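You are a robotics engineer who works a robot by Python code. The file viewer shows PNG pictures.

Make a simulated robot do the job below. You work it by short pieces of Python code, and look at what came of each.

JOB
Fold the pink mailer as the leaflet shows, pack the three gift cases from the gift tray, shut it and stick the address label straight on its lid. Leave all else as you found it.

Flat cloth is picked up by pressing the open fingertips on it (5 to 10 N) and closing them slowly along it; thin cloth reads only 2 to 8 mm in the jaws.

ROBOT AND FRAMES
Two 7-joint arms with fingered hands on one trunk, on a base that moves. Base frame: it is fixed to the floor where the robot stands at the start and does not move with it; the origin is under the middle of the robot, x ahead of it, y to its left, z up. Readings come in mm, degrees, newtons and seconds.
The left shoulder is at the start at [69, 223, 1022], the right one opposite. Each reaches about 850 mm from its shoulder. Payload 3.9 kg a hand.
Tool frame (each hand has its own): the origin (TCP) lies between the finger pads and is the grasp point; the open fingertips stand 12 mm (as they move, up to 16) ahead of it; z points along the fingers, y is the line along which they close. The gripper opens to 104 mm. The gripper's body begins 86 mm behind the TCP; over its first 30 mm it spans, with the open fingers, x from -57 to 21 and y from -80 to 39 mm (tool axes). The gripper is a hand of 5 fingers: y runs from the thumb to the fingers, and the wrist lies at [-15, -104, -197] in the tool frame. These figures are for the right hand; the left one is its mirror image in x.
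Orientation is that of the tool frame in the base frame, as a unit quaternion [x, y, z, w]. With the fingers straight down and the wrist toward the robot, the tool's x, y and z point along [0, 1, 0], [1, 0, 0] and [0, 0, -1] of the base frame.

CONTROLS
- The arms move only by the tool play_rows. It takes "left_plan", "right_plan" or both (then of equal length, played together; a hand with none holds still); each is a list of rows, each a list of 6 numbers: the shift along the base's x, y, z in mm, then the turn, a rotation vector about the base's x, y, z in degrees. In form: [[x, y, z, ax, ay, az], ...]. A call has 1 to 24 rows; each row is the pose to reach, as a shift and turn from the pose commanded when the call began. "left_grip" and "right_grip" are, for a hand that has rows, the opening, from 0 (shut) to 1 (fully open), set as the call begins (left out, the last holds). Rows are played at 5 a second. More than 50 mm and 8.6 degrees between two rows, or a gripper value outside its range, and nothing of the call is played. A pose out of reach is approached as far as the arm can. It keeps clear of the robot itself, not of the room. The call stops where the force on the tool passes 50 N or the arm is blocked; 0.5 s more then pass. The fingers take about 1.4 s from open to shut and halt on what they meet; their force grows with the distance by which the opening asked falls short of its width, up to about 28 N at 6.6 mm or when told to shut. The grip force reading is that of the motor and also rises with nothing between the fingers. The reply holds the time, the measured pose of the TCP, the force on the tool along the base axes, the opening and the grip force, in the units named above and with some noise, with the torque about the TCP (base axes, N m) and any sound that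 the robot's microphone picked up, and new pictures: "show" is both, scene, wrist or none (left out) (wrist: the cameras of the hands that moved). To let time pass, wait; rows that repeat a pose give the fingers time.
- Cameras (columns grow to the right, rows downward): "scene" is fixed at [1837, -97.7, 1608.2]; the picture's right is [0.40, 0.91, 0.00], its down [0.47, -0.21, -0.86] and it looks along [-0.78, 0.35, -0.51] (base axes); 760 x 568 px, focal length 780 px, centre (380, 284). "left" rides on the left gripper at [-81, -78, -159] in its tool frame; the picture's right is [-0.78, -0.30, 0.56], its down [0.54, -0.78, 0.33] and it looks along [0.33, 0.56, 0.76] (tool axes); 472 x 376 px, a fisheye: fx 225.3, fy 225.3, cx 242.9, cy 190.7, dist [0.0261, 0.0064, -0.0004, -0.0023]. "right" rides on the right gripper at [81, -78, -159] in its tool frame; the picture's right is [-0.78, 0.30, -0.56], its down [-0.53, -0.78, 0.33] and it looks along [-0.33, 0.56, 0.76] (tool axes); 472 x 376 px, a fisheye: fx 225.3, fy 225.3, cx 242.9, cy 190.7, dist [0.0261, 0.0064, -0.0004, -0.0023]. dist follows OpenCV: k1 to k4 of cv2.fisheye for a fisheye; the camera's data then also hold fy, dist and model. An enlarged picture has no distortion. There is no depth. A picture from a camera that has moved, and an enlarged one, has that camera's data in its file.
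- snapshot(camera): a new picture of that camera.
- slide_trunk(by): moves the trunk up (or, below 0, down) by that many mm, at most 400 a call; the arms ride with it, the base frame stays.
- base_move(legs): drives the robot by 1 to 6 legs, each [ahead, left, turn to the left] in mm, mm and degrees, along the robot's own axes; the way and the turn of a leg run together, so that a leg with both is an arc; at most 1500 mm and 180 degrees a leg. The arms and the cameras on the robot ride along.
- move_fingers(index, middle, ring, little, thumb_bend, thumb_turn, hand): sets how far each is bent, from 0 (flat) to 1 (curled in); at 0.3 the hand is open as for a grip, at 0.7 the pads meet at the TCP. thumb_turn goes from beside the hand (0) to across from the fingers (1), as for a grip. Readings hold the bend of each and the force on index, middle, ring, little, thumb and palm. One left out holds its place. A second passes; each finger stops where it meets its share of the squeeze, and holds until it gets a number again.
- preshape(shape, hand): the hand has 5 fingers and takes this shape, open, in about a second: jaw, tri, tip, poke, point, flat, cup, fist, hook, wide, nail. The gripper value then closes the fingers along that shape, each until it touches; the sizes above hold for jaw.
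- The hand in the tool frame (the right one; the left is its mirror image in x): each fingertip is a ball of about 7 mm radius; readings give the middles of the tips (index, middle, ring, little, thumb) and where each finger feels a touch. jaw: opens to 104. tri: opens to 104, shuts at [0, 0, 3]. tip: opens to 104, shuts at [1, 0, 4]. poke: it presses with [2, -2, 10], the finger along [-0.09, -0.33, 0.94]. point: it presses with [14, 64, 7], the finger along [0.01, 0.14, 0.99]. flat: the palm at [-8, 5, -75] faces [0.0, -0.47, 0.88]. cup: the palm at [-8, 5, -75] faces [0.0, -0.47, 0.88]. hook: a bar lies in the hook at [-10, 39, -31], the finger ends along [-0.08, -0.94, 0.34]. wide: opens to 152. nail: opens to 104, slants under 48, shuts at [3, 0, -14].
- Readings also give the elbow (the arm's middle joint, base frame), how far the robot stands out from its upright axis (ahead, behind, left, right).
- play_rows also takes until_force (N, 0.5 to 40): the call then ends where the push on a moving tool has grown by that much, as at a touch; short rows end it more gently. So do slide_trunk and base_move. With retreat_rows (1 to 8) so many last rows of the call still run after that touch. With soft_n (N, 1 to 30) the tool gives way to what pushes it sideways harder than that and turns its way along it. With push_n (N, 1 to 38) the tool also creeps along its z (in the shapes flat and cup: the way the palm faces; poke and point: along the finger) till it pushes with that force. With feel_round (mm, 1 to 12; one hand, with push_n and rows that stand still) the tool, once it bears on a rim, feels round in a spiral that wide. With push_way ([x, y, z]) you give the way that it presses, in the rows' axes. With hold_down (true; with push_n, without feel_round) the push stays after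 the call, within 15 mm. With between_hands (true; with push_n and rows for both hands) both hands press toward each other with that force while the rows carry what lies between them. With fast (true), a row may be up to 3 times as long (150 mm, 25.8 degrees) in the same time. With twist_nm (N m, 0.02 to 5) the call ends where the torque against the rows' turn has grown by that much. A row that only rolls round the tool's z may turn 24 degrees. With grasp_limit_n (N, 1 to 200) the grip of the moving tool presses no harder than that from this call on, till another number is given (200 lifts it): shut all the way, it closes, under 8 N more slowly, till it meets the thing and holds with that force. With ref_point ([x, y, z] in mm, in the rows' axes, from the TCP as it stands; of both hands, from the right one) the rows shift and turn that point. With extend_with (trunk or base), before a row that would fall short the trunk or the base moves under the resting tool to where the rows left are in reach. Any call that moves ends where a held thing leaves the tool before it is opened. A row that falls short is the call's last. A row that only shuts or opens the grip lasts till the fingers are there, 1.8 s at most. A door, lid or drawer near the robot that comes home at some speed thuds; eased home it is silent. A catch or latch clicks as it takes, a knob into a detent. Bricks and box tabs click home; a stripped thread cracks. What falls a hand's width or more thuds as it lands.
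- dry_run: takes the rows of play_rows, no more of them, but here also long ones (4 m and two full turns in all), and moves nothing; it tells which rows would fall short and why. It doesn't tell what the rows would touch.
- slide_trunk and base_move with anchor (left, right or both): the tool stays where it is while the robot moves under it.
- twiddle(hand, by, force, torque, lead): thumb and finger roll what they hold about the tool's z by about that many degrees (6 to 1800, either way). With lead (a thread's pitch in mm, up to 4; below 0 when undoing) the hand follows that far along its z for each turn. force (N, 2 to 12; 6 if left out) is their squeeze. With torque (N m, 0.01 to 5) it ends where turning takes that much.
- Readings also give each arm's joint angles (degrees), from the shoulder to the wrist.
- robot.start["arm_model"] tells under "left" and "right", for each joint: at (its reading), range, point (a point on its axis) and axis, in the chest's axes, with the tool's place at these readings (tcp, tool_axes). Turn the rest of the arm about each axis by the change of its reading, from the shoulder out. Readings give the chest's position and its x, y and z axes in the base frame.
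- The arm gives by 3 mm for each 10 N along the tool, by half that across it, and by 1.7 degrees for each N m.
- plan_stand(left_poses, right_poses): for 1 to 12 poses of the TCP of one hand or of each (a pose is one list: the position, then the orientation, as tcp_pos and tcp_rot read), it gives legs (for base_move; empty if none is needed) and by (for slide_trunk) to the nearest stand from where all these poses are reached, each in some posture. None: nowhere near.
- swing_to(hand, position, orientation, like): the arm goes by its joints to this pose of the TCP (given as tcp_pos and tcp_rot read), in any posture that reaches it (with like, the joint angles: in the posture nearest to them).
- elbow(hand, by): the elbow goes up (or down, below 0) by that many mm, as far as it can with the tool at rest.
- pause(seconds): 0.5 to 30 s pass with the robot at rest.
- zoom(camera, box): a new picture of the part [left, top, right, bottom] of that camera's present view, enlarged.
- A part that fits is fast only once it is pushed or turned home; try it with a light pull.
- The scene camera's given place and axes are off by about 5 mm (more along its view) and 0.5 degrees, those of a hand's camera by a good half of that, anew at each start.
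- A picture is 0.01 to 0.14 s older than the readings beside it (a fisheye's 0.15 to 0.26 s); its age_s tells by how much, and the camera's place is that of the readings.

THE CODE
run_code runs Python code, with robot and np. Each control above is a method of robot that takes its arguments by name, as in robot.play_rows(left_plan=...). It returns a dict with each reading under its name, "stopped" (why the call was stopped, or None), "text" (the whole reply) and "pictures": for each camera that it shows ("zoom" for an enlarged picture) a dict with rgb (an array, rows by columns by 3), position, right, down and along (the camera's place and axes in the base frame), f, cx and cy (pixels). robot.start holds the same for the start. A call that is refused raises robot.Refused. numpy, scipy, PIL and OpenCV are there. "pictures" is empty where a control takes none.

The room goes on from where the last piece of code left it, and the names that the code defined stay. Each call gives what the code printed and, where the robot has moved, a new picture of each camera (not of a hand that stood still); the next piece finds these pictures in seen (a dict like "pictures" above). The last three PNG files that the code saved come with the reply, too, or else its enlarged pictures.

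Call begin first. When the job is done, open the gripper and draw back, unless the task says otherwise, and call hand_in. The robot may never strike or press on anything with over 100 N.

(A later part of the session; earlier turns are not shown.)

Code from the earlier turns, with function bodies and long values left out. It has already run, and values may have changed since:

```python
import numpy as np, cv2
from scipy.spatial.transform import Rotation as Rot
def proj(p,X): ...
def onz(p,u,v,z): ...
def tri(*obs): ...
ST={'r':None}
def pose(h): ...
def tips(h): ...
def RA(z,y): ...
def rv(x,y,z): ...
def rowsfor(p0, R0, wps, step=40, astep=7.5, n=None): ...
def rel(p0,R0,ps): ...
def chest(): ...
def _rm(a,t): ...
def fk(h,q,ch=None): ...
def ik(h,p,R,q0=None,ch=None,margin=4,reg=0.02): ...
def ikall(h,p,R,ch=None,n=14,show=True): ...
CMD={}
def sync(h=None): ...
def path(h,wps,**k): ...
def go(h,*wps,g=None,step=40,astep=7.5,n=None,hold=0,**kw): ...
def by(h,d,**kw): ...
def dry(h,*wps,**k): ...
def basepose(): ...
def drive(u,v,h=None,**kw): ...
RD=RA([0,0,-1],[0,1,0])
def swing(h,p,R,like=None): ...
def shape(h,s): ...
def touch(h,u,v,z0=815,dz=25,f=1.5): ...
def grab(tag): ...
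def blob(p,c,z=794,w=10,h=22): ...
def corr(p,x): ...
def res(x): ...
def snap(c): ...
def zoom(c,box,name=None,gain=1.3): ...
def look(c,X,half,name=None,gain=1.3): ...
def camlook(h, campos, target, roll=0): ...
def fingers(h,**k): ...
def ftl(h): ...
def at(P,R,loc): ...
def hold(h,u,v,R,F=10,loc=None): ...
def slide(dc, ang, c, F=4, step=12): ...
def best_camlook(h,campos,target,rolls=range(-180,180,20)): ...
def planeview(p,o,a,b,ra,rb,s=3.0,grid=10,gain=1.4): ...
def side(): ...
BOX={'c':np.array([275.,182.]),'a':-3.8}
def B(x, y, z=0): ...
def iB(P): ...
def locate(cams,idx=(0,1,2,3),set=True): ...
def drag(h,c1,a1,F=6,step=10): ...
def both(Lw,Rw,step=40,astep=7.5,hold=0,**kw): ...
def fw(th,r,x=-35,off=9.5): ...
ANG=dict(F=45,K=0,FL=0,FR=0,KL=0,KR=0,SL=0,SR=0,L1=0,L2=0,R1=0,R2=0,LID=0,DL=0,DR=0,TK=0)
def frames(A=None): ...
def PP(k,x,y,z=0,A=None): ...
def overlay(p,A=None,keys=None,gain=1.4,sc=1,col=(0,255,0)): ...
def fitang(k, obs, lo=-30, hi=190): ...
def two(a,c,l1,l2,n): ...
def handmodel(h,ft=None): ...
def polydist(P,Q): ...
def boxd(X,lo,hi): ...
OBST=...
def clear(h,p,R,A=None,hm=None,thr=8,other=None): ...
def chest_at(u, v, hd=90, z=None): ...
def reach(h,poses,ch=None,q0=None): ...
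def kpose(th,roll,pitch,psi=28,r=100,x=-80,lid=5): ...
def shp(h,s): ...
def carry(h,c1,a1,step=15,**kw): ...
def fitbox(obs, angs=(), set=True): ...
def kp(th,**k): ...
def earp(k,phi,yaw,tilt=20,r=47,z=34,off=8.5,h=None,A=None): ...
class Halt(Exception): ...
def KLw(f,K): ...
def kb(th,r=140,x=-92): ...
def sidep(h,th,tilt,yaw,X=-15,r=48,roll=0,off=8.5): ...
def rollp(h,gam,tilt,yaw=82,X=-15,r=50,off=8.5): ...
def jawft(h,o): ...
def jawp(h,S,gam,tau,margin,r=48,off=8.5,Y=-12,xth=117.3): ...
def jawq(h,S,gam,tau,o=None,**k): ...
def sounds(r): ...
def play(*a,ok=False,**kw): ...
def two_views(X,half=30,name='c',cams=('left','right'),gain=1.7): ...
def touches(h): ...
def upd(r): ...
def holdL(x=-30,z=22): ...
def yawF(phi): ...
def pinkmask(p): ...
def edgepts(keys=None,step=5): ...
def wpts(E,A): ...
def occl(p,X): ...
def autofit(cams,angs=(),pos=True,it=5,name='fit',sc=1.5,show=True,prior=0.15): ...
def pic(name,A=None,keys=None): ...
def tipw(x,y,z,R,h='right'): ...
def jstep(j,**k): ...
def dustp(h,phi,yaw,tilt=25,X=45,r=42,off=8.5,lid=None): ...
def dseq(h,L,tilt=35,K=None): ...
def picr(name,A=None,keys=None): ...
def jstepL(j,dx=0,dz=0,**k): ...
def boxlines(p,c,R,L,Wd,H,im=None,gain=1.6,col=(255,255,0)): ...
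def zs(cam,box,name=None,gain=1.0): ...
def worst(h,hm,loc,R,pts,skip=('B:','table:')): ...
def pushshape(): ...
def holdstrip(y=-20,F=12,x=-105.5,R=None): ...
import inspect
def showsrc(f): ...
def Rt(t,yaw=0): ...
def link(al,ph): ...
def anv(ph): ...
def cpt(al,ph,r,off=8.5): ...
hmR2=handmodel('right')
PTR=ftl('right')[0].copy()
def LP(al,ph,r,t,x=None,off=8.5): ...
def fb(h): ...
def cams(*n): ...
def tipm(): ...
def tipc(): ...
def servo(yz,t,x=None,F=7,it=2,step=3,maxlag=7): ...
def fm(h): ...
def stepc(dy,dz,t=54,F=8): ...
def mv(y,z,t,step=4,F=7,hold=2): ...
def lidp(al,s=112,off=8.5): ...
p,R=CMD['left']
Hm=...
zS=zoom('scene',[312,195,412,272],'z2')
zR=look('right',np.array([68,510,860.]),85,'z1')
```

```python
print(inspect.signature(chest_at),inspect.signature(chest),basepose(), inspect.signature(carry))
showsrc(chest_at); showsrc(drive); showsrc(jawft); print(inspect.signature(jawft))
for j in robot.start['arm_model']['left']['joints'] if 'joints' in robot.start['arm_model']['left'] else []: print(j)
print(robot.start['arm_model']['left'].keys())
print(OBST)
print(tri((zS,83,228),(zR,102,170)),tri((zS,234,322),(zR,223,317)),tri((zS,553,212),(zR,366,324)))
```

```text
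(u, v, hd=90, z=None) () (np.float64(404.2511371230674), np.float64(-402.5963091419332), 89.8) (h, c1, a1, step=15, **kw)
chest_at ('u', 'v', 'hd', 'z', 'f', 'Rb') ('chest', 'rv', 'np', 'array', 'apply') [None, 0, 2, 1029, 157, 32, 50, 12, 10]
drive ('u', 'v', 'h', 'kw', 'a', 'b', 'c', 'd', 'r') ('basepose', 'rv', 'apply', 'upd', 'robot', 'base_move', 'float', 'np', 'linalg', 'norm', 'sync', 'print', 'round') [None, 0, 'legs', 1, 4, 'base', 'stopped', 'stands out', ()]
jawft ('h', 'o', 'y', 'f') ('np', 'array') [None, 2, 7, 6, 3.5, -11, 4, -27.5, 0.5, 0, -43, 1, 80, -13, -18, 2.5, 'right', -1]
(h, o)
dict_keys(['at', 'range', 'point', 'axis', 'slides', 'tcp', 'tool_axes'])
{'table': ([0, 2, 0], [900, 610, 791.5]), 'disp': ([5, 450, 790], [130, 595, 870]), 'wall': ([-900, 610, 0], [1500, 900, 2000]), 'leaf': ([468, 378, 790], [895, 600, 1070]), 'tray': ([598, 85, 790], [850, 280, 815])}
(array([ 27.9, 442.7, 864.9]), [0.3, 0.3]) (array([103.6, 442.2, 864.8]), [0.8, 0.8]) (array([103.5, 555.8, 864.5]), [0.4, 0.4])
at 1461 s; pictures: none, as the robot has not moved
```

```python
print(robot.start['arm_model']['left']['range'])
def Rdn(t,yaw=0): return rv(0,0,yaw)*rv(t,0,0)*RD
def Rup(pitch,yaw=0): return rv(0,0,yaw)*rv(-pitch,0,0)*RA([0,1,0],[0,0,-1])
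print(Rup(10).as_matrix())
Pp=np.array([66,452,865.])
for name,R in (('dn65',Rdn(65)),('up0',Rup(0)),('up10',Rup(10))):
    for ub,vb in ((290,-330),(200,-330),(380,-330)):
        print(name,'pick',ub,vb); ikall('left',Pp,R,ch=chest_at(ub,vb))
Pl=B(20,-48,95)
for name,R in (('dn70',Rdn(70,BOX['a'])),('up15',Rup(15,BOX['a']))):
    for ub,vb in ((404,-500),(560,-480)):
        print(name,'place',ub,vb); ikall('left',Pl,R,ch=chest_at(ub,vb))
```

```text
[[-66.0, 170.0], [-23.0, 147.0], [-147.0, 147.0], [2.0, 144.0], [-164.0, 164.0], [-115.0, 115.0], [-172.0, 172.0]]
[[ 1.   0.   0. ]
 [ 0.  -0.2  1. ]
 [ 0.  -1.  -0.2]]
dn65 pick 290 -330
38 [64, 21, -86, 40, 108, 44, -29] elbow [-30.6 -28.5 990.9]
22 [60, 20, -74, 41, -82, -39, 150] elbow [-27.6 -37.4 974.7]
22 [61, 21, -77, 41, -79, -41, 150] elbow [-28.9 -34.8 979.6]
21 [46, -2, 12, 41, -26, 21, 16] elbow [ 77.9 -66.1 916.9]
16 [49, 12, -33, 41, -124, -26, 156] elbow [  8.  -61.  930.3]
16 [48, -7, 26, 41, -50, 24, 27] elbow [100.  -61.7 923.5]
dn65 pick 200 -330
34 [63, 11, -84, 38, 112, 46, -38] elbow [-65.6 -19.5 982. ]
32 [59, 10, -72, 38, -78, -42, 140] elbow [-62.1 -28.1 967.3]
32 [61, 11, -76, 38, -74, -43, 140] elbow [-63.6 -25.3 972. ]
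28 [51, 5, -40, 38, -109, -31, 141] elbow [-36.7 -49.2 935.7]
27 [51, 4, -37, 38, -113, -30, 142] elbow [-32.9 -51.  933.3]
26 [50, 3, -32, 38, 62, 29, -37] elbow [-27.5 -53.5 930.3]
dn65 pick 380 -330
32 [64, 26, -86, 34, 96, 41, -12] elbow [ 30.8 -37.1 997.1]
30 [49, 7, 13, 34, -35, 26, 30] elbow [116.2 -56.7 930.7]
27 [50, 4, 22, 34, -48, 28, 35] elbow [127.1 -53.5 932.4]
23 [52, 0, 38, 34, -68, 32, 40] elbow [145.3 -45.8 939.7]
22 [53, -1, 41, 34, 108, -34, -139] elbow [148.6 -43.9 941.8]
17 [68, -6, 101, 34, 53, -51, -144] elbow [ 172.8   -6.6 1000.1]
up0 pick 290 -330
47 [78, 24, -94, 53, 37, -33, -119] elbow [ -46.6   -4.6 1060.3]
37 [67, 22, -67, 53, 28, -39, -135] elbow [ -38.6  -20.4 1011.7]
35 [65, 22, -64, 53, 27, -40, -137] elbow [ -36.   -22.3 1006. ]
24 [83, 23, -106, 53, -140, 30, 69] elbow [ -42.9    2.5 1082.8]
20 [76, 24, -90, 53, -144, 34, 59] elbow [ -46.9   -6.8 1053.6]
7 [62, 20, -54, 53, -157, 42, 37] elbow [-26.3 -28.  989.2]
up0 pick 200 -330
36 [75, 13, -88, 48, 30, -40, -116] elbow [ -76.9    7.2 1044.3]
34 [66, 11, -62, 48, 18, -44, -131] elbow [ -64.5   -9.2 1000.5]
33 [64, 10, -59, 48, 16, -45, -133] elbow [-61.  -11.7 994.6]
24 [89, 9, -123, 48, -134, 31, 84] elbow [ -58.9   24.2 1107.6]
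19 [79, 13, -97, 48, -145, 38, 69] elbow [ -76.1   12.7 1062.2]
4 [67, 11, -66, 48, -160, 44, 51] elbow [ -68.1   -6.4 1007.1]
up0 pick 380 -330
41 [78, 32, -95, 50, 49, -25, -131] elbow [   3.5  -21.3 1067.6]
34 [81, 31, -102, 50, -130, 23, 53] elbow [   5.2  -17.3 1079.4]
31 [76, 32, -88, 50, -133, 27, 45] elbow [   3.2  -25.1 1055.9]
25 [67, 30, -67, 50, 41, -33, -147] elbow [   9.8  -35.1 1022. ]
23 [65, 29, -62, 50, 39, -34, -149] elbow [  13.1  -37.2 1013.9]
18 [61, 27, -49, 50, -146, 37, 23] elbow [ 25.1 -42.2 993.4]
up10 pick 290 -330
41 [86, 21, -106, 47, -114, 35, 46] elbow [ -28.9   10.  1097.4]
27 [73, 20, -72, 47, 45, -46, -145] elbow [ -27.7   -4.3 1040.7]
21 [68, 18, -57, 47, -143, 50, 29] elbow [ -17.4  -10.4 1017.9]
20 [67, 17, -54, 47, 35, -51, -152] elbow [ -14.1  -11.6 1013.2]
17 [65, 16, -48, 47, 30, -52, -155] elbow [  -6.7  -14.2 1003.6]
14 [65, 15, -46, 47, -150, 52, 25] elbow [  -5.4  -14.6 1002. ]
up10 pick 200 -330
32 [74, 9, -72, 42, 38, -49, -138] elbow [ -56.4    8.3 1038.9]
32 [87, 9, -110, 42, -115, 38, 55] elbow [ -55.6   23.4 1099.4]
27 [68, 7, -54, 42, 27, -53, -145] elbow [ -43.5   -0.1 1014.8]
22 [65, 4, -42, 42, 18, -55, -150] elbow [ -29.5   -6.3 1000.2]
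17 [71, 8, -64, 42, -147, 51, 39] elbow [ -51.5    4.4 1027.2]
7 [67, 6, -50, 42, -157, 53, 33] elbow [ -38.6   -2.6 1008.7]
up10 pick 380 -330
42 [85, 28, -104, 44, -103, 31, 30] elbow [  20.9   -5.9 1096.2]
29 [67, 25, -53, 44, -135, 47, 16] elbow [  35.   -23.1 1020.4]
22 [64, 22, -42, 44, -142, 50, 12] elbow [  46.6  -25.2 1006. ]
21 [64, 22, -41, 44, -143, 50, 12] elbow [  46.8  -25.3 1005.7]
14 [62, 19, -30, 44, -150, 52, 8] elbow [ 61.1 -26.4 993.5]
13 [72, 27, -68, 44, 54, -43, -159] elbow [  24.3  -19.1 1041.8]
dn70 place 404 -500
34 [35, 11, -64, 84, -75, -78, 94] elbow [ 137.9 -293.7  873.9]
30 [42, 13, -73, 84, -68, -85, 96] elbow [ 125.6 -268.4  894.4]
18 [54, 15, -91, 84, 126, 97, -77] elbow [ 116.9 -222.4  941.5]
16 [16, -7, -32, 84, -105, -50, 94] elbow [ 230.7 -386.   833.8]
12 [14, -11, -27, 84, -111, -45, 96] elbow [ 252.1 -398.6  834.7]
11 [13, -12, -25, 84, 66, 44, -83] elbow [ 259.2 -402.3  835.6]
dn70 place 560 -480
44 [26, 33, -54, 100, -73, -70, 100] elbow [ 171.3 -335.   889.2]
34 [37, 38, -71, 100, -65, -81, 104] elbow [ 149.4 -296.8  926.8]
30 [6, 7, -17, 100, -98, -36, 96] elbow [ 303.7 -418.7  822.6]
26 [5, 3, -13, 100, -102, -31, 98] elbow [ 325.1 -424.3  820.5]
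23 [5, 0, -10, 100, 74, 28, -81] elbow [ 339.3 -427.2  820.1]
23 [5, 0, -10, 100, -106, -28, 99] elbow [ 340.5 -427.4  820.1]
up15 place 404 -500
34 [97, 11, -113, 91, -126, 76, 109] elbow [ 135.  -144.8 1155.7]
26 [79, 15, -90, 91, 38, -89, -84] elbow [ 115.9 -158.9 1064.5]
16 [110, 3, -131, 91, -115, 62, 118] elbow [ 177.9 -150.1 1223.1]
15 [58, 10, -62, 91, 14, -100, -105] elbow [ 143.6 -202.2  961. ]
14 [54, 8, -57, 91, 9, -101, -110] elbow [ 155.  -212.9  944.7]
14 [51, 6, -53, 91, 5, -101, -113] elbow [ 164.9 -221.4  933.3]
up15 place 560 -480
32 [76, 42, -87, 108, 36, -83, -91] elbow [ 135.  -203.9 1069.5]
27 [93, 40, -109, 108, -137, 74, 100] elbow [ 142.8 -186.  1137.3]
26 [64, 40, -72, 108, 30, -89, -99] elbow [ 141.8 -218.8 1021.4]
24 [86, 41, -100, 108, -140, 78, 95] elbow [ 136.8 -193.6 1107.3]
23 [56, 37, -61, 108, 25, -92, -106] elbow [ 153.6 -230.6  987.2]
21 [51, 35, -54, 108, 22, -94, -111] elbow [ 165.2 -239.   964.6]
at 1461 s; pictures: none, as the robot has not moved
```

```python
go('right',(np.array([560,-40,1030.]),Rt(8)),quiet=True)
p,R=CMD['left']
go('left',(np.array([120,60,1030.]),R),quiet=True)
shape('left','tri')
ikall('left',np.array([170,130,1030.]),Rup(0))
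swing('left',np.array([170,130,1030.]),Rup(0),like=[90,15,-100,95,45,-75,-95])
go('left',CMD['left'],g=0.3,hold=6)
print(ftl('left'))
```

```text
R p [ 538.   -25.7 1019.6] z [-0.04, 0.13, -0.99] y [-0.32, 0.94, 0.14] F [ 0.2 -1.   0. ] open 0.1 ff [0.0, 0.0, 0.1, 0.0, 0.0, 0.1] q [66, 48, -46, 144, 55, -98, 58]
   right hand out of reach, approached as far as the arm can: row 3 (row 3: joint 4 at its end (1 is at the shoulder); short by 29.0 mm and 0.0 degrees) | right joints allow a turn about the tool's z of: [0.0, -240.0]
Traceback (most recent call last):
  File "code242", line 1, in <module>
    go('right',(np.array([560,-40,1030.]),Rt(8)),quiet=True)
    ~~^^^^^^^^^^^^^^^^^^^^^^^^^^^^^^^^^^^^^^^^^^^^^^^^^^^^^^
  File "code95", line 3, in play
    if not ok and ((r['stopped'] and not any(k in kw for k in('until_force','twist_nm'))) or 'short by' in r['text']): raise Halt(r['stopped'] or 'short')
                                                                                                                       ^^^^^^^^^^^^^^^^^^^^^^^^^^^^^^^^^^^
Halt: short
at 1462 s; pictures: scene, right
```

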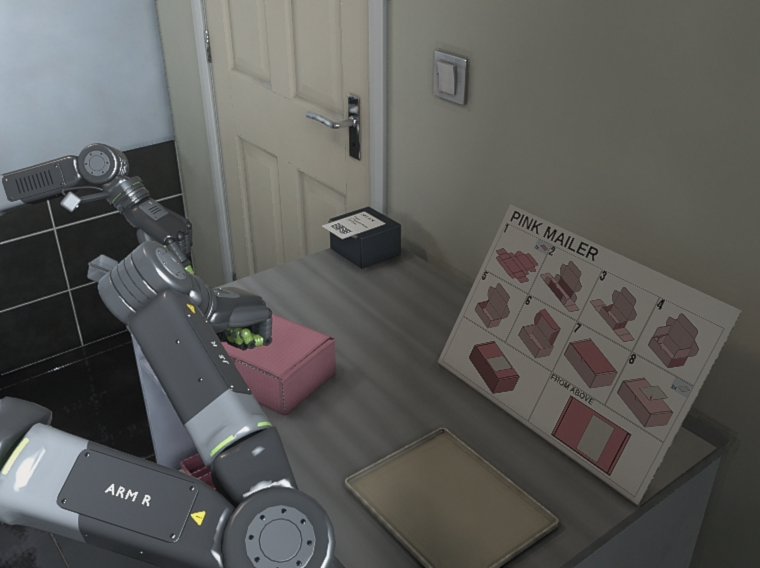

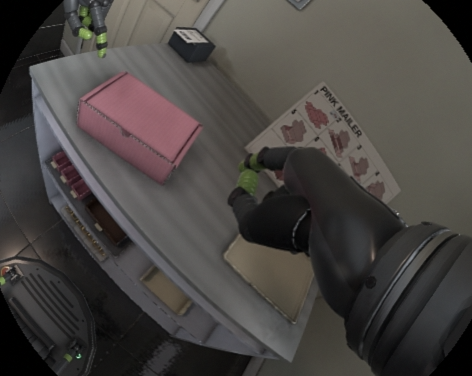

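```python
sync('right')
go('right',(np.array([570,70,1000.]),Rt(25)))
p,R=CMD['left']
go('left',(np.array([120,60,1030.]),R))
shape('left','tri')
ikall('left',np.array([170,130,1030.]),Rup(0))
swing('left',np.array([170,130,1030.]),Rup(0),like=[90,15,-100,95,45,-75,-95])
go('left',CMD['left'],g=0.3,hold=6)
print(ftl('left'))
```

```text
R p [566.8  72.6 999.1] z [-0.14, 0.4, -0.91] y [-0.29, 0.86, 0.42] F [0.  0.2 0.5] open 0.1 ff [0.1, 0.0, 0.1, 0.0, 0.0, 0.0] q [51, 57, -45, 135, 34, -68, 50]
   right joints allow a turn about the tool's z of: [50.0, -230.0]
L p [ 121.4   61.7 1030.1] z [0.13, 0.06, -0.99] y [0.91, 0.4, 0.14] F [ 0.2 -0.   0. ] open 0.4 ff [0.0, 0.0, 0.0, 0.0, 0.1, 0.0] q [60, 63, -33, 100, 106, -81, -35]
   left joints allow a turn about the tool's z of: [140.0, -210.0]
15 [-49, 131, 42, 129, -144, 57, 103] elbow [ -56.4 -184.2 1275.6]
15 [85, 60, -84, 129, -144, 75, 76] elbow [ -91.6 -190.9 1125.8]
15 [84, 60, -83, 129, -145, 75, 76] elbow [ -91.5 -191.1 1123.5]
15 [64, 56, -60, 129, 33, -82, -115] elbow [ -80.7 -194.  1062.8]
15 [85, 60, -84, 129, 35, -75, -104] elbow [ -91.6 -190.8 1127. ]
15 [61, 55, -56, 129, 32, -83, -117] elbow [ -77.1 -194.7 1051.3]
L p [ 169.4  130.5 1029.9] z [-0.0, 1.0, -0.0] y [0.0, -0.0, -1.0] F [-0.  -0.5  0. ] open 98.4 ff [0.0, 0.1, 0.0, 0.0, 0.0, 0.0] q [70, 57, -66, 130, 34, -81, -111]
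L p [ 169.4  130.5 1029.8] z [-0.0, 1.0, -0.01] y [0.0, -0.01, -1.0] F [-0.3  0.9  0.8] open 30.1 ff [0.0, 0.1, 0.0, 0.0, 0.1, 0.0] q [70, 57, -66, 130, 34, -81, -111]
   left joints allow a turn about the tool's z of: [90.0, -210.0]
[[ -8.2  22.2   3.3]
 [ 10.2  22.1   2.6]
 [ 24.   -6.4 -54.9]
 [ 36.7  -8.2 -62.1]
 [ -0.6 -23.    2.2]]
at 1472 s; pictures: scene, right, left
```

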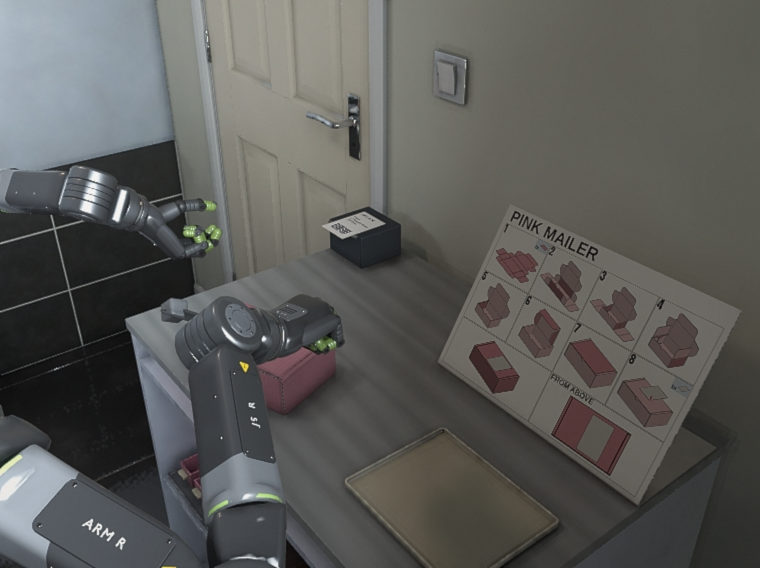

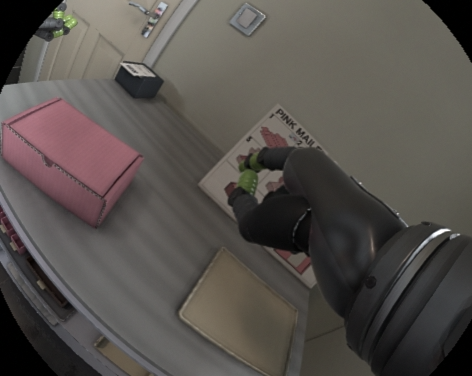

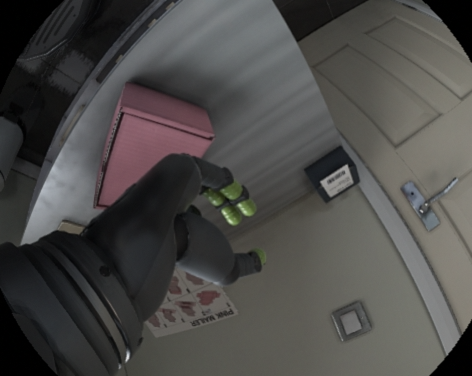

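```python
ps=snap('scene')
print([onz(ps,*uv,0).round(0) for uv in ((10,392),(60,370),(110,352))])
drive(300,-335)
sync()
go('left',(np.array([66,300,990.]),Rup(0)),(np.array([66,395,866.]),Rup(0)),step=25,until_force=6)
robot.pause(seconds=0.6)
zL=look('left',np.array([66,455,865.]),70,'z1')
zS=look('scene',np.array([66,440,865.]),75,'z2')
zR=look('right',np.array([66,440,865.]),75,'z3')
```

```text
[array([-1060.,   -95.,     0.]), array([-1079.,    74.,     0.]), array([-1075.,   248.,     0.])]
base [ 295.  -331.4   89.6] None [542.0, 387.0, 560.0, 563.0]
L p [ 66.  394.8 865. ] z [-0.0, 1.0, 0.0] y [0.0, 0.0, -1.0] F [-0.1 -0.7  0.4] open 30.1 ff [0.0, 0.0, 0.1, 0.1, 0.0, 0.1] q [64, 33, -72, 73, 24, -46, -122]
   left joints allow a turn about the tool's z of: [160.0, -40.0]
at 1486 s; pictures: scene, right, left, z1.png, z2.png, z3.png
```

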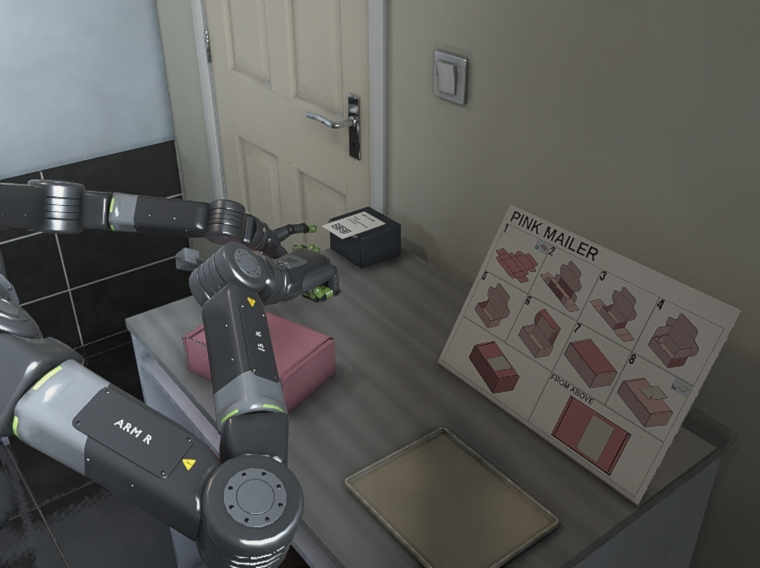

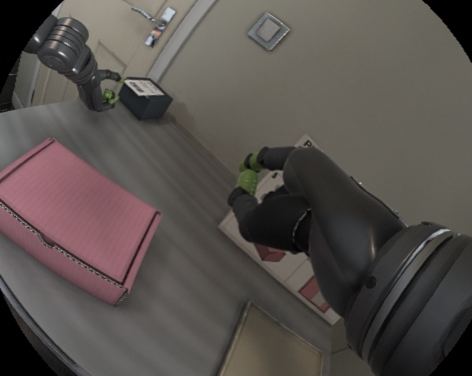

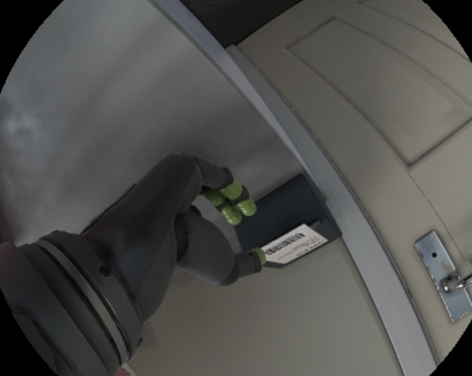

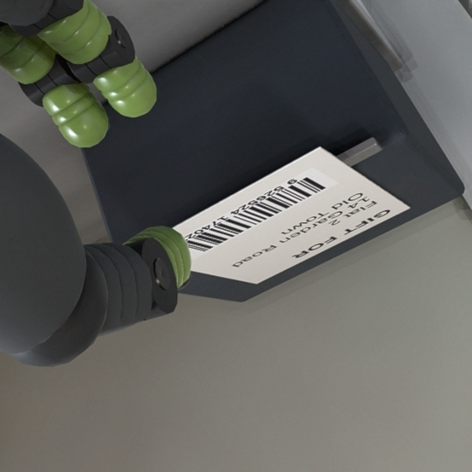

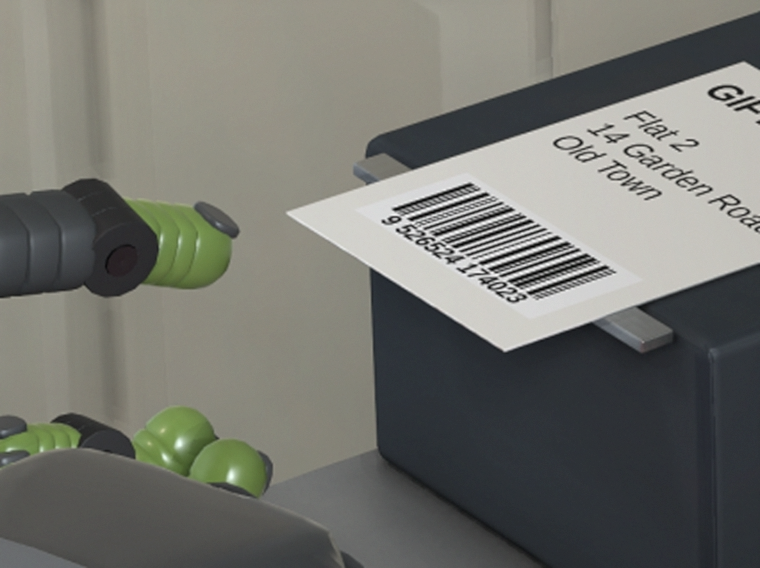

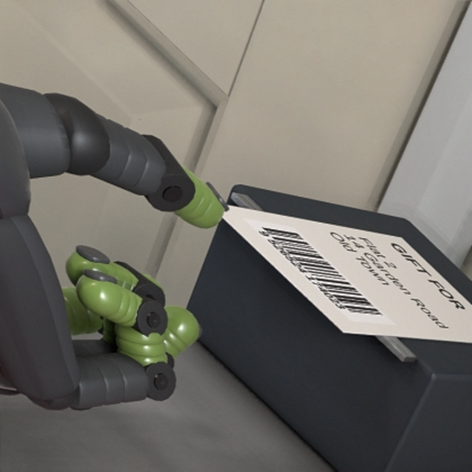

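```python
print('FL',tri((zL,321,147),(zS,287,213)),tri((zL,321,147),(zS,287,213),(zR,225,208)))
print('BL',tri((zL,410,208),(zS,745,62)))
print('FR',tri((zS,505,351),(zR,343,333)))
print('bar FL',tri((zL,374,137),(zS,355,165)),'FR',onz(zS,642,343,864.5))
for nm,z in (('L',zL),('S',zS),('R',zR)):
    print(nm,[np.round(proj(z,t),0) for t in tips('left')[[0,1,4]]])
print(tips('left').round(1))
print([onz(zL,*uv,864.8).round(1) for uv in ((321,147),(410,208),(256,284))])
```

```text
FL (array([ 25.4, 444.7, 864.9]), [1.0, 1.0]) (array([ 27.1, 447.7, 864.7]), [1.4, 3.8, 4.3])
BL (array([ 26.9, 557.6, 865.1]), [0.8, 0.8])
FR (array([104.1, 441.7, 865.6]), [0.1, 0.1])
bar FL (array([ 13.4, 469.2, 862.4]), [0.1, 0.1]) FR [115.7 465.8 864.5]
L [array([[127.,  96.]]), array([[ 76., 128.]]), array([[156., 259.]])]
S [array([[188., 433.]]), array([[238., 469.]]), array([[194., 241.]])]
R [array([[147., 291.]]), array([[182., 325.]]), array([[198., 201.]])]
[[ 57.8 398.1 842.8]
 [ 76.2 397.4 842.9]
 [ 90.1 340.  871.4]
 [102.8 332.8 873.2]
 [ 65.4 397.  888. ]]
[array([ 25.7, 447.6, 864.8]), array([ 27.1, 562. , 864.8]), array([103.5, 560.9, 864.8])]
at 1486 s; pictures: none, as the robot has not moved
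```

```python
go('left',(np.array([64.5,430,865.5]),Rup(0)),step=10,until_force=4,g=0.2,quiet=True)
go('left',(np.array([64.5,452,865.5]),Rup(0)),step=3,until_force=4,hold=3)
print(tips('left').round(1))
zL=look('left',np.array([66,455,865.]),45,'z1')
zS=look('scene',np.array([66,455,865.]),60,'z2')
zR=look('right',np.array([66,455,865.]),55,'z3')
```

```text
L p [ 62.6 452.4 865.1] z [-0.0, 1.0, -0.0] y [-0.0, -0.0, -1.0] F [-0.7 -0.5 -0.4] open 19.8 ff [0.0, 0.0, 0.0, 0.0, 0.0, 0.0] q [69, 24, -74, 52, 32, -37, -132]
   left joints allow a turn about the tool's z of: [80.0, -40.0]
[[ 54.6 457.  846.7]
 [ 71.1 456.1 848.5]
 [ 86.7 397.6 871.6]
 [ 98.7 390.7 873. ]
 [ 62.4 455.2 884.2]]
at 1490 s; pictures: scene, left, z1.png, z2.png, z3.png
```

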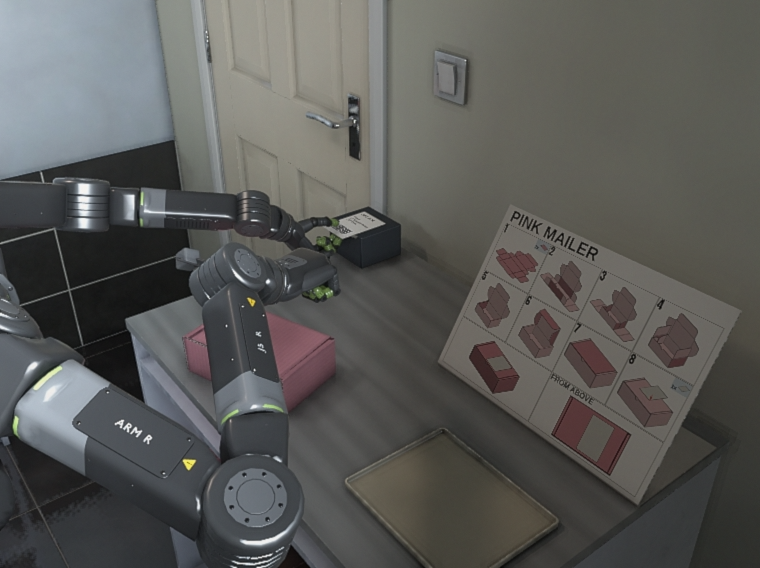

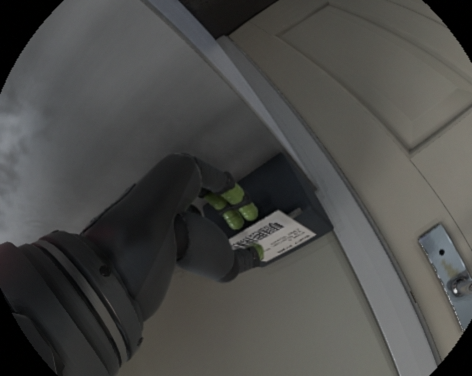

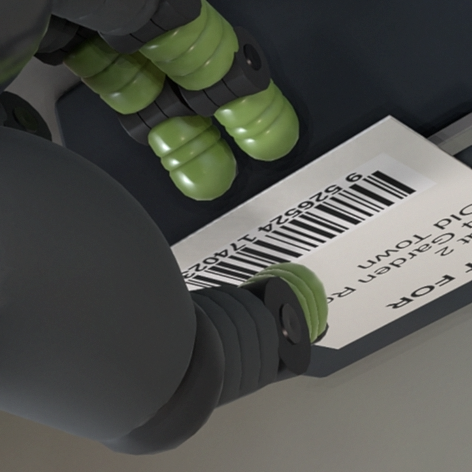

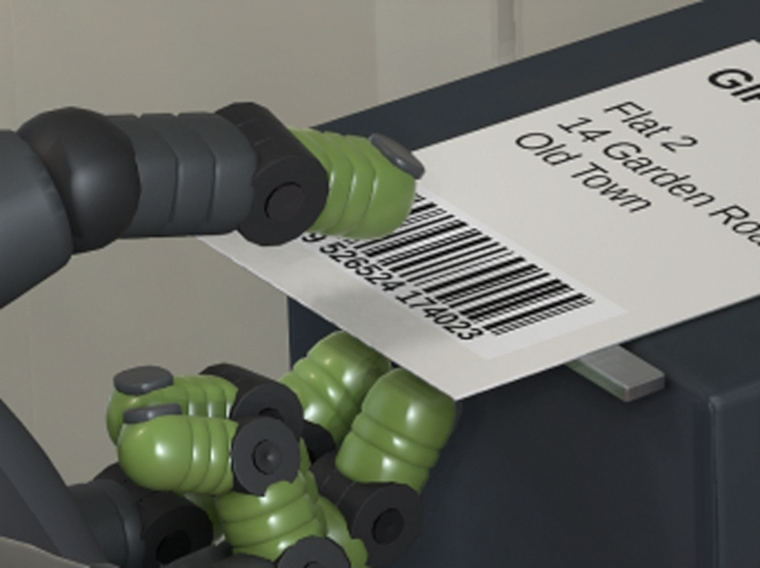

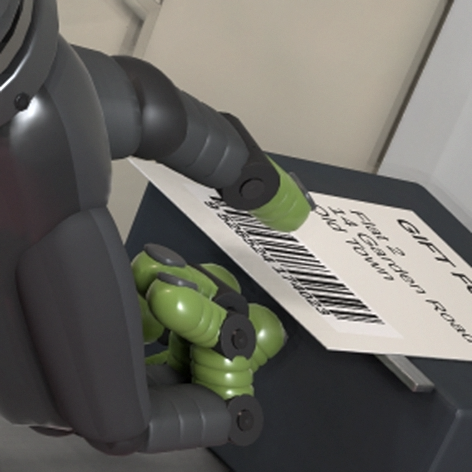

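```python
go('left',CMD['left'],g=0.0,hold=8,grasp_limit_n=12)
print(ftl('left'), ST['r'].get('left_touch'))
look('scene',np.array([66,480,865.]),80,'z1')
p,R=CMD['left']
for dv,dz in ((-4,0.5),(-10,1.5),(-20,3)):
    go('left',(p+[0,dv,dz],R),step=2,until_force=6,hold=2)
look('scene',np.array([66,480,865.]),80,'z2')
look('right',np.array([66,470,865.]),70,'z3')
```

```text
L p [ 62.7 452.4 865.2] z [0.0, 1.0, -0.0] y [-0.0, -0.0, -1.0] F [ 0.3 -0.7 -0.2] open 0.1 ff [5.4, 4.0, 0.1, 0.0, 9.8, 0.1] q [69, 24, -74, 52, 32, -37, -132]
   left joints allow a turn about the tool's z of: [80.0, -40.0]
[[ -7.6   2.7   3.7]
 [  9.4   3.6   2.2]
 [ 24.5  -5.3 -65.1]
 [ 36.9  -5.2 -69.3]
 [  0.   -6.5   1.7]] [[-8.5, -1.8, 3.4], [9.4, -1.1, 2.0], None, None, [-0.4, -2.2, 3.7]]
L p [ 62.5 447.  865.4] z [0.0, 1.0, -0.0] y [-0.0, -0.0, -1.0] F [0.3 0.3 0.4] open 0.1 ff [5.5, 4.3, 0.0, 0.0, 9.8, 0.0] q [68, 25, -74, 54, 31, -38, -131]
   left joints allow a turn about the tool's z of: [80.0, -50.0]
L p [ 63.7 441.9 865.7] z [-0.0, 1.0, -0.0] y [0.0, -0.0, -1.0] F [0.2 0.3 0.3] open 0.1 ff [6.3, 3.7, 0.0, 0.1, 10.2, 0.0] q [68, 26, -73, 56, 30, -39, -130]
   left joints allow a turn about the tool's z of: [90.0, -50.0]
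L p [ 63.4 431.7 867.5] z [-0.0, 1.0, 0.0] y [0.0, 0.0, -1.0] F [ 0.6  0.3 -0.8] open 0.1 ff [6.0, 4.3, 0.0, 0.0, 10.4, 0.1] q [67, 28, -73, 61, 29, -41, -128]
   left joints allow a turn about the tool's z of: [100.0, -50.0]
at 1497 s; pictures: scene, left, z1.png, z2.png, z3.png
```

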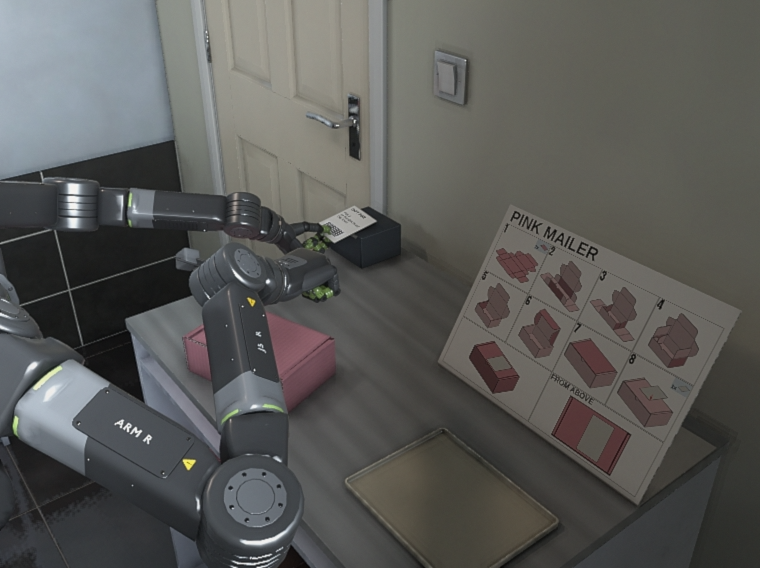

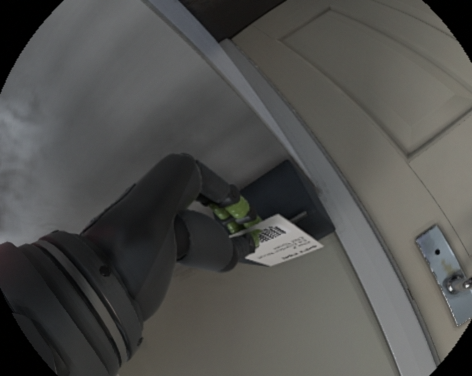

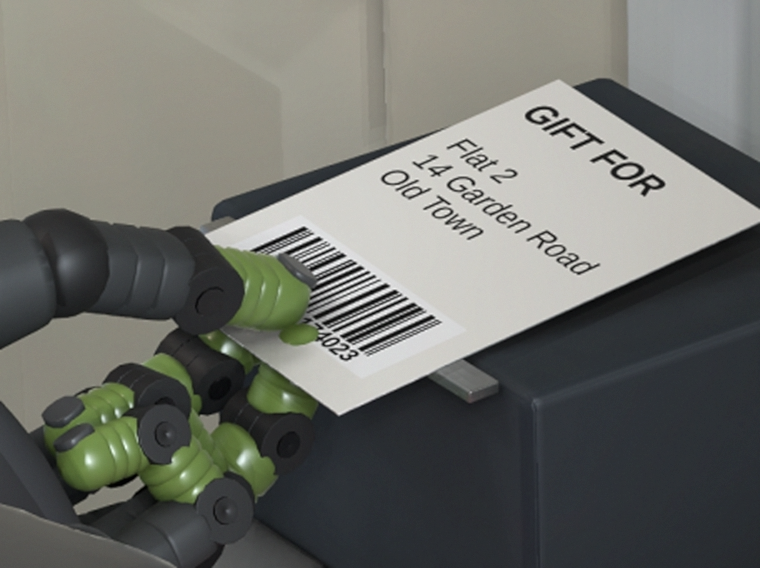

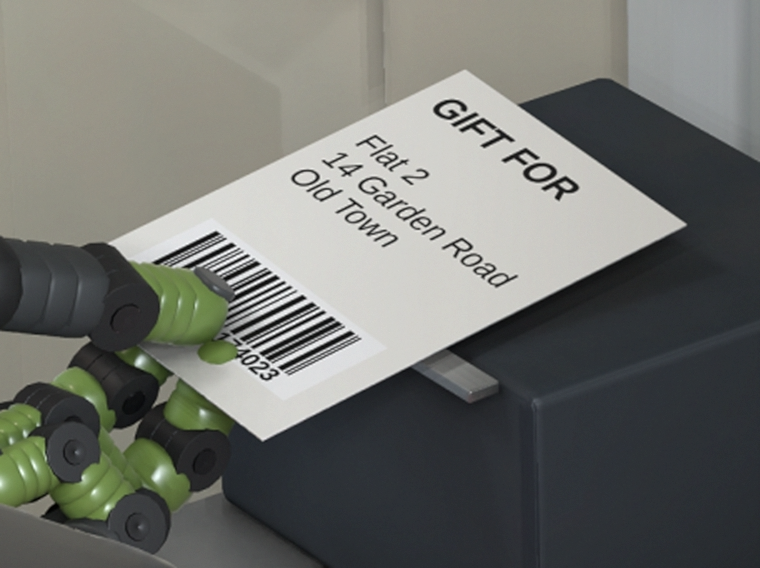

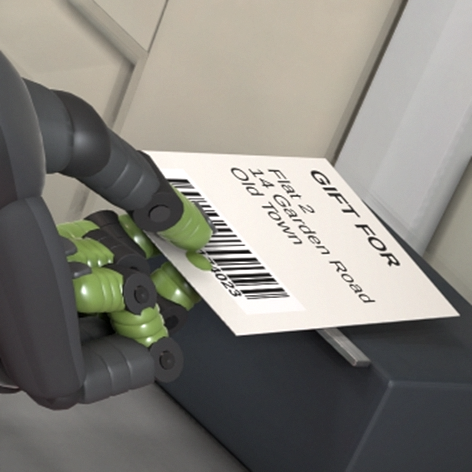

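```python
p,R=CMD['left']
go('left',(np.array([64.5,400,890.]),R),(np.array([120,300,960.]),R),step=10)
robot.pause(seconds=0.8)
p,R=pose('left')
C=p+R.apply([0,-10,50])
zL=look('left',C,62,'z1')
zS=look('scene',C,85,'z2')
zR=look('right',C,75,'z3')
PL0=(p,R)
```

```text
L p [119.2 299.8 959.8] z [0.0, 1.0, -0.0] y [-0.0, -0.0, -1.0] F [-0.2 -0.4  0.7] open 0.1 ff [6.3, 4.4, 0.0, 0.0, 10.7, 0.1] q [67, 40, -71, 105, 24, -71, -114]
   left joints allow a turn about the tool's z of: [140.0, -300.0]
at 1502 s; pictures: scene, left, z1.png, z2.png, z3.png
```

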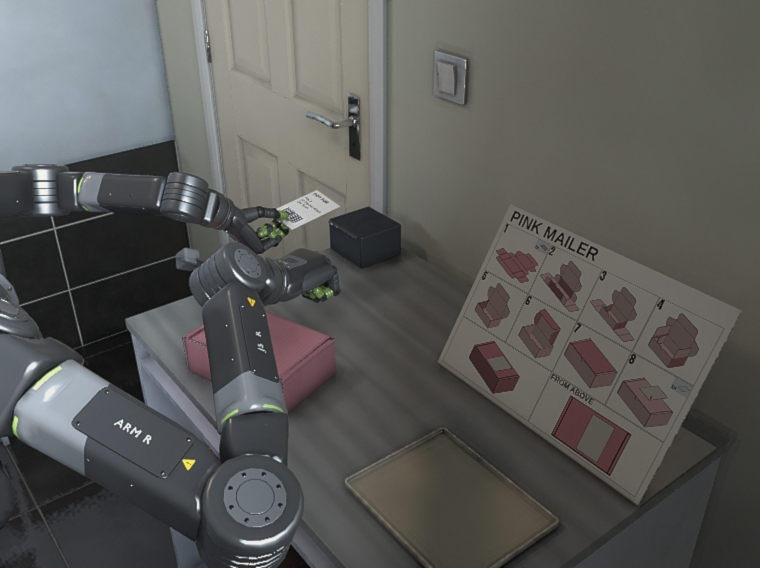

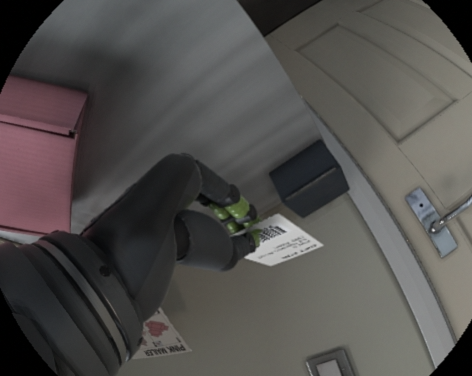

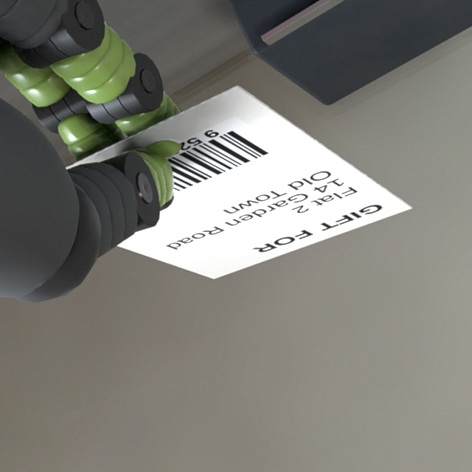

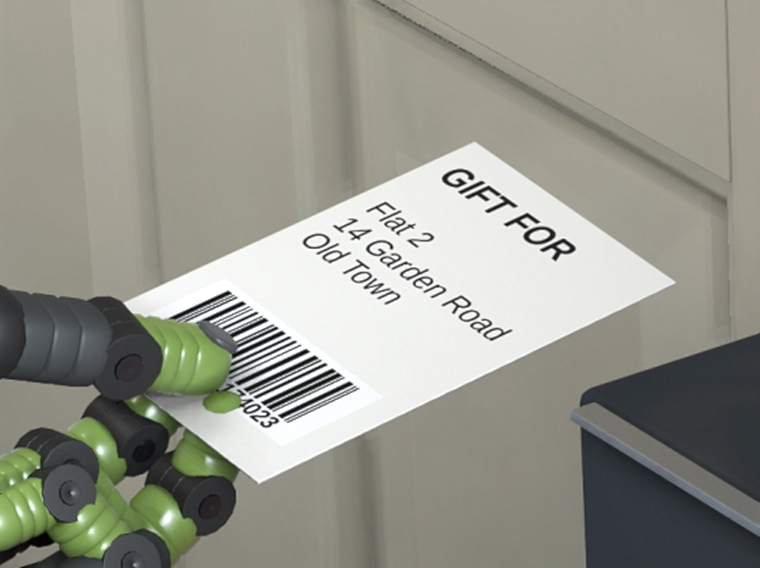

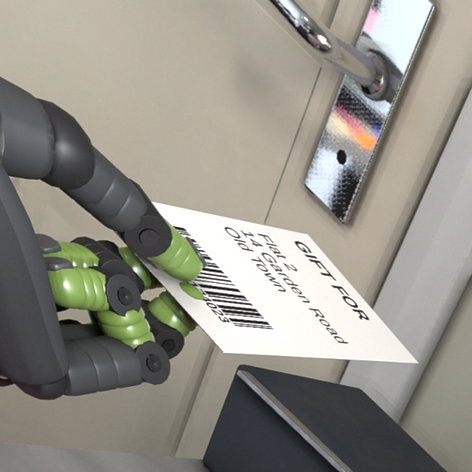

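```python
from scipy.optimize import least_squares
LC={'FL':(-38,-57,0),'FR':(38,-57,0),'BR':(38,57,0),'BL':(-38,57,0)}
def fitlabel(obs,P,x0=None):
    p,R=P
    R0=RA([0,-1,0],[0,0,1])
    def res(x):
        Rl=Rot.from_rotvec(x[3:6])*R0; out=[]
        for i,(z,d,w) in enumerate(obs):
            off=x[6+2*i:8+2*i]
            for k,uv in d.items():
                X=p+R.apply(x[:3]+Rl.apply(LC[k]))
                out+=list((np.ravel(proj(z,X))+off-uv))
            out+=list(off*w)
        return np.array(out)
    s=least_squares(res,np.r_[0,-10,48,0,0,0,np.zeros(2*len(obs))])
    print('res',np.round(s.fun,1)); return s.x[:3],Rot.from_rotvec(s.x[3:6])*R0,s.x[6:]
tl,Rl,offs=fitlabel([(zL,{'FL':(238,85),'BL':(412,208),'BR':(213,279)},0.6),(zS,{'FR':(258,483),'BR':(677,283),'BL':(475,141)},0.1),(zR,{'FL':(152,201),'BL':(307,234),'BR':(418,362),'FR':(224,352)},0.12)],PL0)
print(tl.round(1),offs.round(1)); np.set_printoptions(precision=3); print(Rl.as_matrix()); np.set_printoptions(precision=1)
print({k:(tl+Rl.apply(v)).round(1) for k,v in LC.items()})
print('pinch in label',Rl.inv().apply(np.array([0,-2,3.])-tl))
LX,LY,LZ=20,1.5,70.5
def labpose(tilt,dz=0,dx=0,dy=0,dyaw=0):
    Rw=rv(0,0,BOX['a']+dyaw)*rv(-tilt,0,0)
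    far=B(LX+dx,LY+57+dy,LZ+dz); c=far-Rw.apply([0,57,0])
    Rh=Rw*Rl.inv(); return c-Rh.apply(tl),Rh
hmLt=handmodel('left')
ANG['LID']=91.5; ANG['TK']=88
for tilt in (12,14,16,18):
    p,R=labpose(tilt); print(tilt,iB(p).round(1),clear('left',p,R,hm=hmLt,thr=15))
p,R=labpose(15)
for yaw in (60,75,90):
    Rr=Rt(5,yaw); pr,_=at(B(LX,44,81),Rr,PTR)
    print(yaw,clear('right',pr,Rr,hm=hmR2,thr=30,other=(hmLt,p,R)))
    for ub,vb in ((404,-370),(330,-380)):
        print('  ',ub,vb,ik('right',pr,Rr,ch=chest_at(ub,vb)),ik('left',p,R,ch=chest_at(ub,vb)))
```

```text
res [  9.5   6.5 -14.2  -0.2   4.7  -7.5   0.1   2.1   1.5   3.4  -1.6  -0.7   1.5  -2.6 -13.7  -1.2 -37.2   3.2  13.    2.2   2.4  -7.   22.3   2.2  -4.5  -5.1]
[ 6.9  3.2 78.7] [   0.2    3.5 -137.4  -12.4  -37.8  -42.8]
[[ 0.992 -0.003  0.125]
 [ 0.123 -0.142 -0.982]
 [ 0.021  0.99  -0.14 ]]
{'FL': array([-30.7,   6.6,  21.5]), 'FR': array([44.7, 15.9, 23.1]), 'BR': array([ 44.4,  -0.2, 135.9]), 'BL': array([-31. ,  -9.6, 134.4])}
pinch in label [ -9.  -74.2  14.8]
12 [ 11.2 -70.3 111.5] {}
14 [ 11.2 -68.8 115.9] {}
16 [ 11.2 -67.1 120.3] {}
18 [ 11.2 -65.3 124.7] {}
60 {'K:idx': 26, 'K:idxD': 17, 'LID:mid': 30, 'LID:thD': 28, 'LID:idx': 20, 'LID:idxD': 4}
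   404 -370 (array([ 60.8,  12.7, -49.8,  74.1,  72.2, -71.6, -35.5]), np.float64(0.01745922308409646), np.float64(0.007436623526864129)) (array([  66.1,   20.5,  -76. ,  122.7,   37.3, -111. ,  -72.8]), np.float64(0.008929126937935624), np.float64(0.0029856910960297752))
   330 -380 (array([ 58.9,  20. , -44.8,  75.3,  76.4, -75.3, -42.3]), np.float64(0.016940832721385846), np.float64(0.007518922191076668)) (array([  68.4,    7.5,  -78.4,  110.5,   36.5, -111. ,  -71.1]), np.float64(0.008645877776970033), np.float64(0.003282107676191512))
75 {'K:idx': 26, 'K:idxD': 17, 'LID:mid': 29, 'LID:thD': 28, 'LID:idx': 20, 'LID:idxD': 4}
   404 -370 (array([ 64.4,   4.4, -42.8,  56.3,  75.6, -81.8, -59. ]), np.float64(0.027580388931846337), np.float64(0.01033356212022743)) (array([  66.1,   20.5,  -76. ,  122.7,   37.3, -111. ,  -72.8]), np.float64(0.008929126937935624), np.float64(0.0029856910960297752))
   330 -380 (array([ 63.5,  11.7, -39.5,  57.7,  78.5, -86.1, -64.2]), np.float64(0.026288780967015663), np.float64(0.010076701899643846)) (array([  68.4,    7.5,  -78.4,  110.5,   36.5, -111. ,  -71.1]), np.float64(0.008645877776970033), np.float64(0.003282107676191512))
90 {'K:mid': 29, 'K:idx': 26, 'K:idxD': 17, 'LID:mid': 29, 'LID:thD': 28, 'LID:idx': 20, 'LID:idxD': 4}
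   404 -370 (array([ 74.1,  -7.3, -33.7,  26.9,  71. , -90.6, -85.4]), np.float64(0.08410885101342483), np.float64(0.02757612201760958)) (array([  66.1,   20.5,  -76. ,  122.7,   37.3, -111. ,  -72.8]), np.float64(0.008929126937935624), np.float64(0.0029856910960297752))
   330 -380 (array([ 72.9,   0.8, -33.6,  30.9,  73.6, -95.3, -88.4]), np.float64(0.0675956921039117), np.float64(0.02246277665816525)) (array([  68.4,    7.5,  -78.4,  110.5,   36.5, -111. ,  -71.1]), np.float64(0.008645877776970033), np.float64(0.003282107676191512))
at 1502 s; pictures: none, as the robot has not moved
```

```python
p,R=PL0
def tl_(X): return R.inv().apply(X-p).round(1)
for nm,o in (('BL',[(zL,412,208),(zS,475,141)]),('BL',[(zR,307,234),(zS,475,141)]),('BR',[(zL,213,279),(zS,677,283)]),('BR',[(zR,418,362),(zS,677,283)]),('FR',[(zR,224,352),(zS,258,483)]),('FL',[(zL,238,85),(zR,152,201)])):
    X,e=tri(*o); print(nm,tl_(X),e)
for nm,z in (('L',zL),('S',zS),('R',zR)):
    print(nm,[np.round(np.ravel(proj(z,t)),0) for t in tips('left')[[0,1,4]]],z['f'],z['cx'],z['cy'])
```

```text
BL [-39.7 -19.1 102. ] [1.1, 1.1]
BL [-37.3 -18.9 100.5] [0.2, 0.2]
BR [ 35.1  -9.9 105.6] [1.2, 1.2]
BR [ 37.3  -9.9 103.8] [0.0, 0.0]
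FR [41.4  3.5 -9.4] [0.2, 0.2]
FL [-31.8  -3.6  13.3] [7.5, 7.5]
L [array([151., 126.]), array([ 96., 151.]), array([135., 173.])] 783.3 112.5 6.0
S [array([186., 383.]), array([230., 419.]), array([196., 358.])] 6738.8 1019.1 953.3
R [array([156., 264.]), array([188., 301.]), array([175., 254.])] 846.0 761.0 875.3
at 1502 s; pictures: none, as the robot has not moved
```

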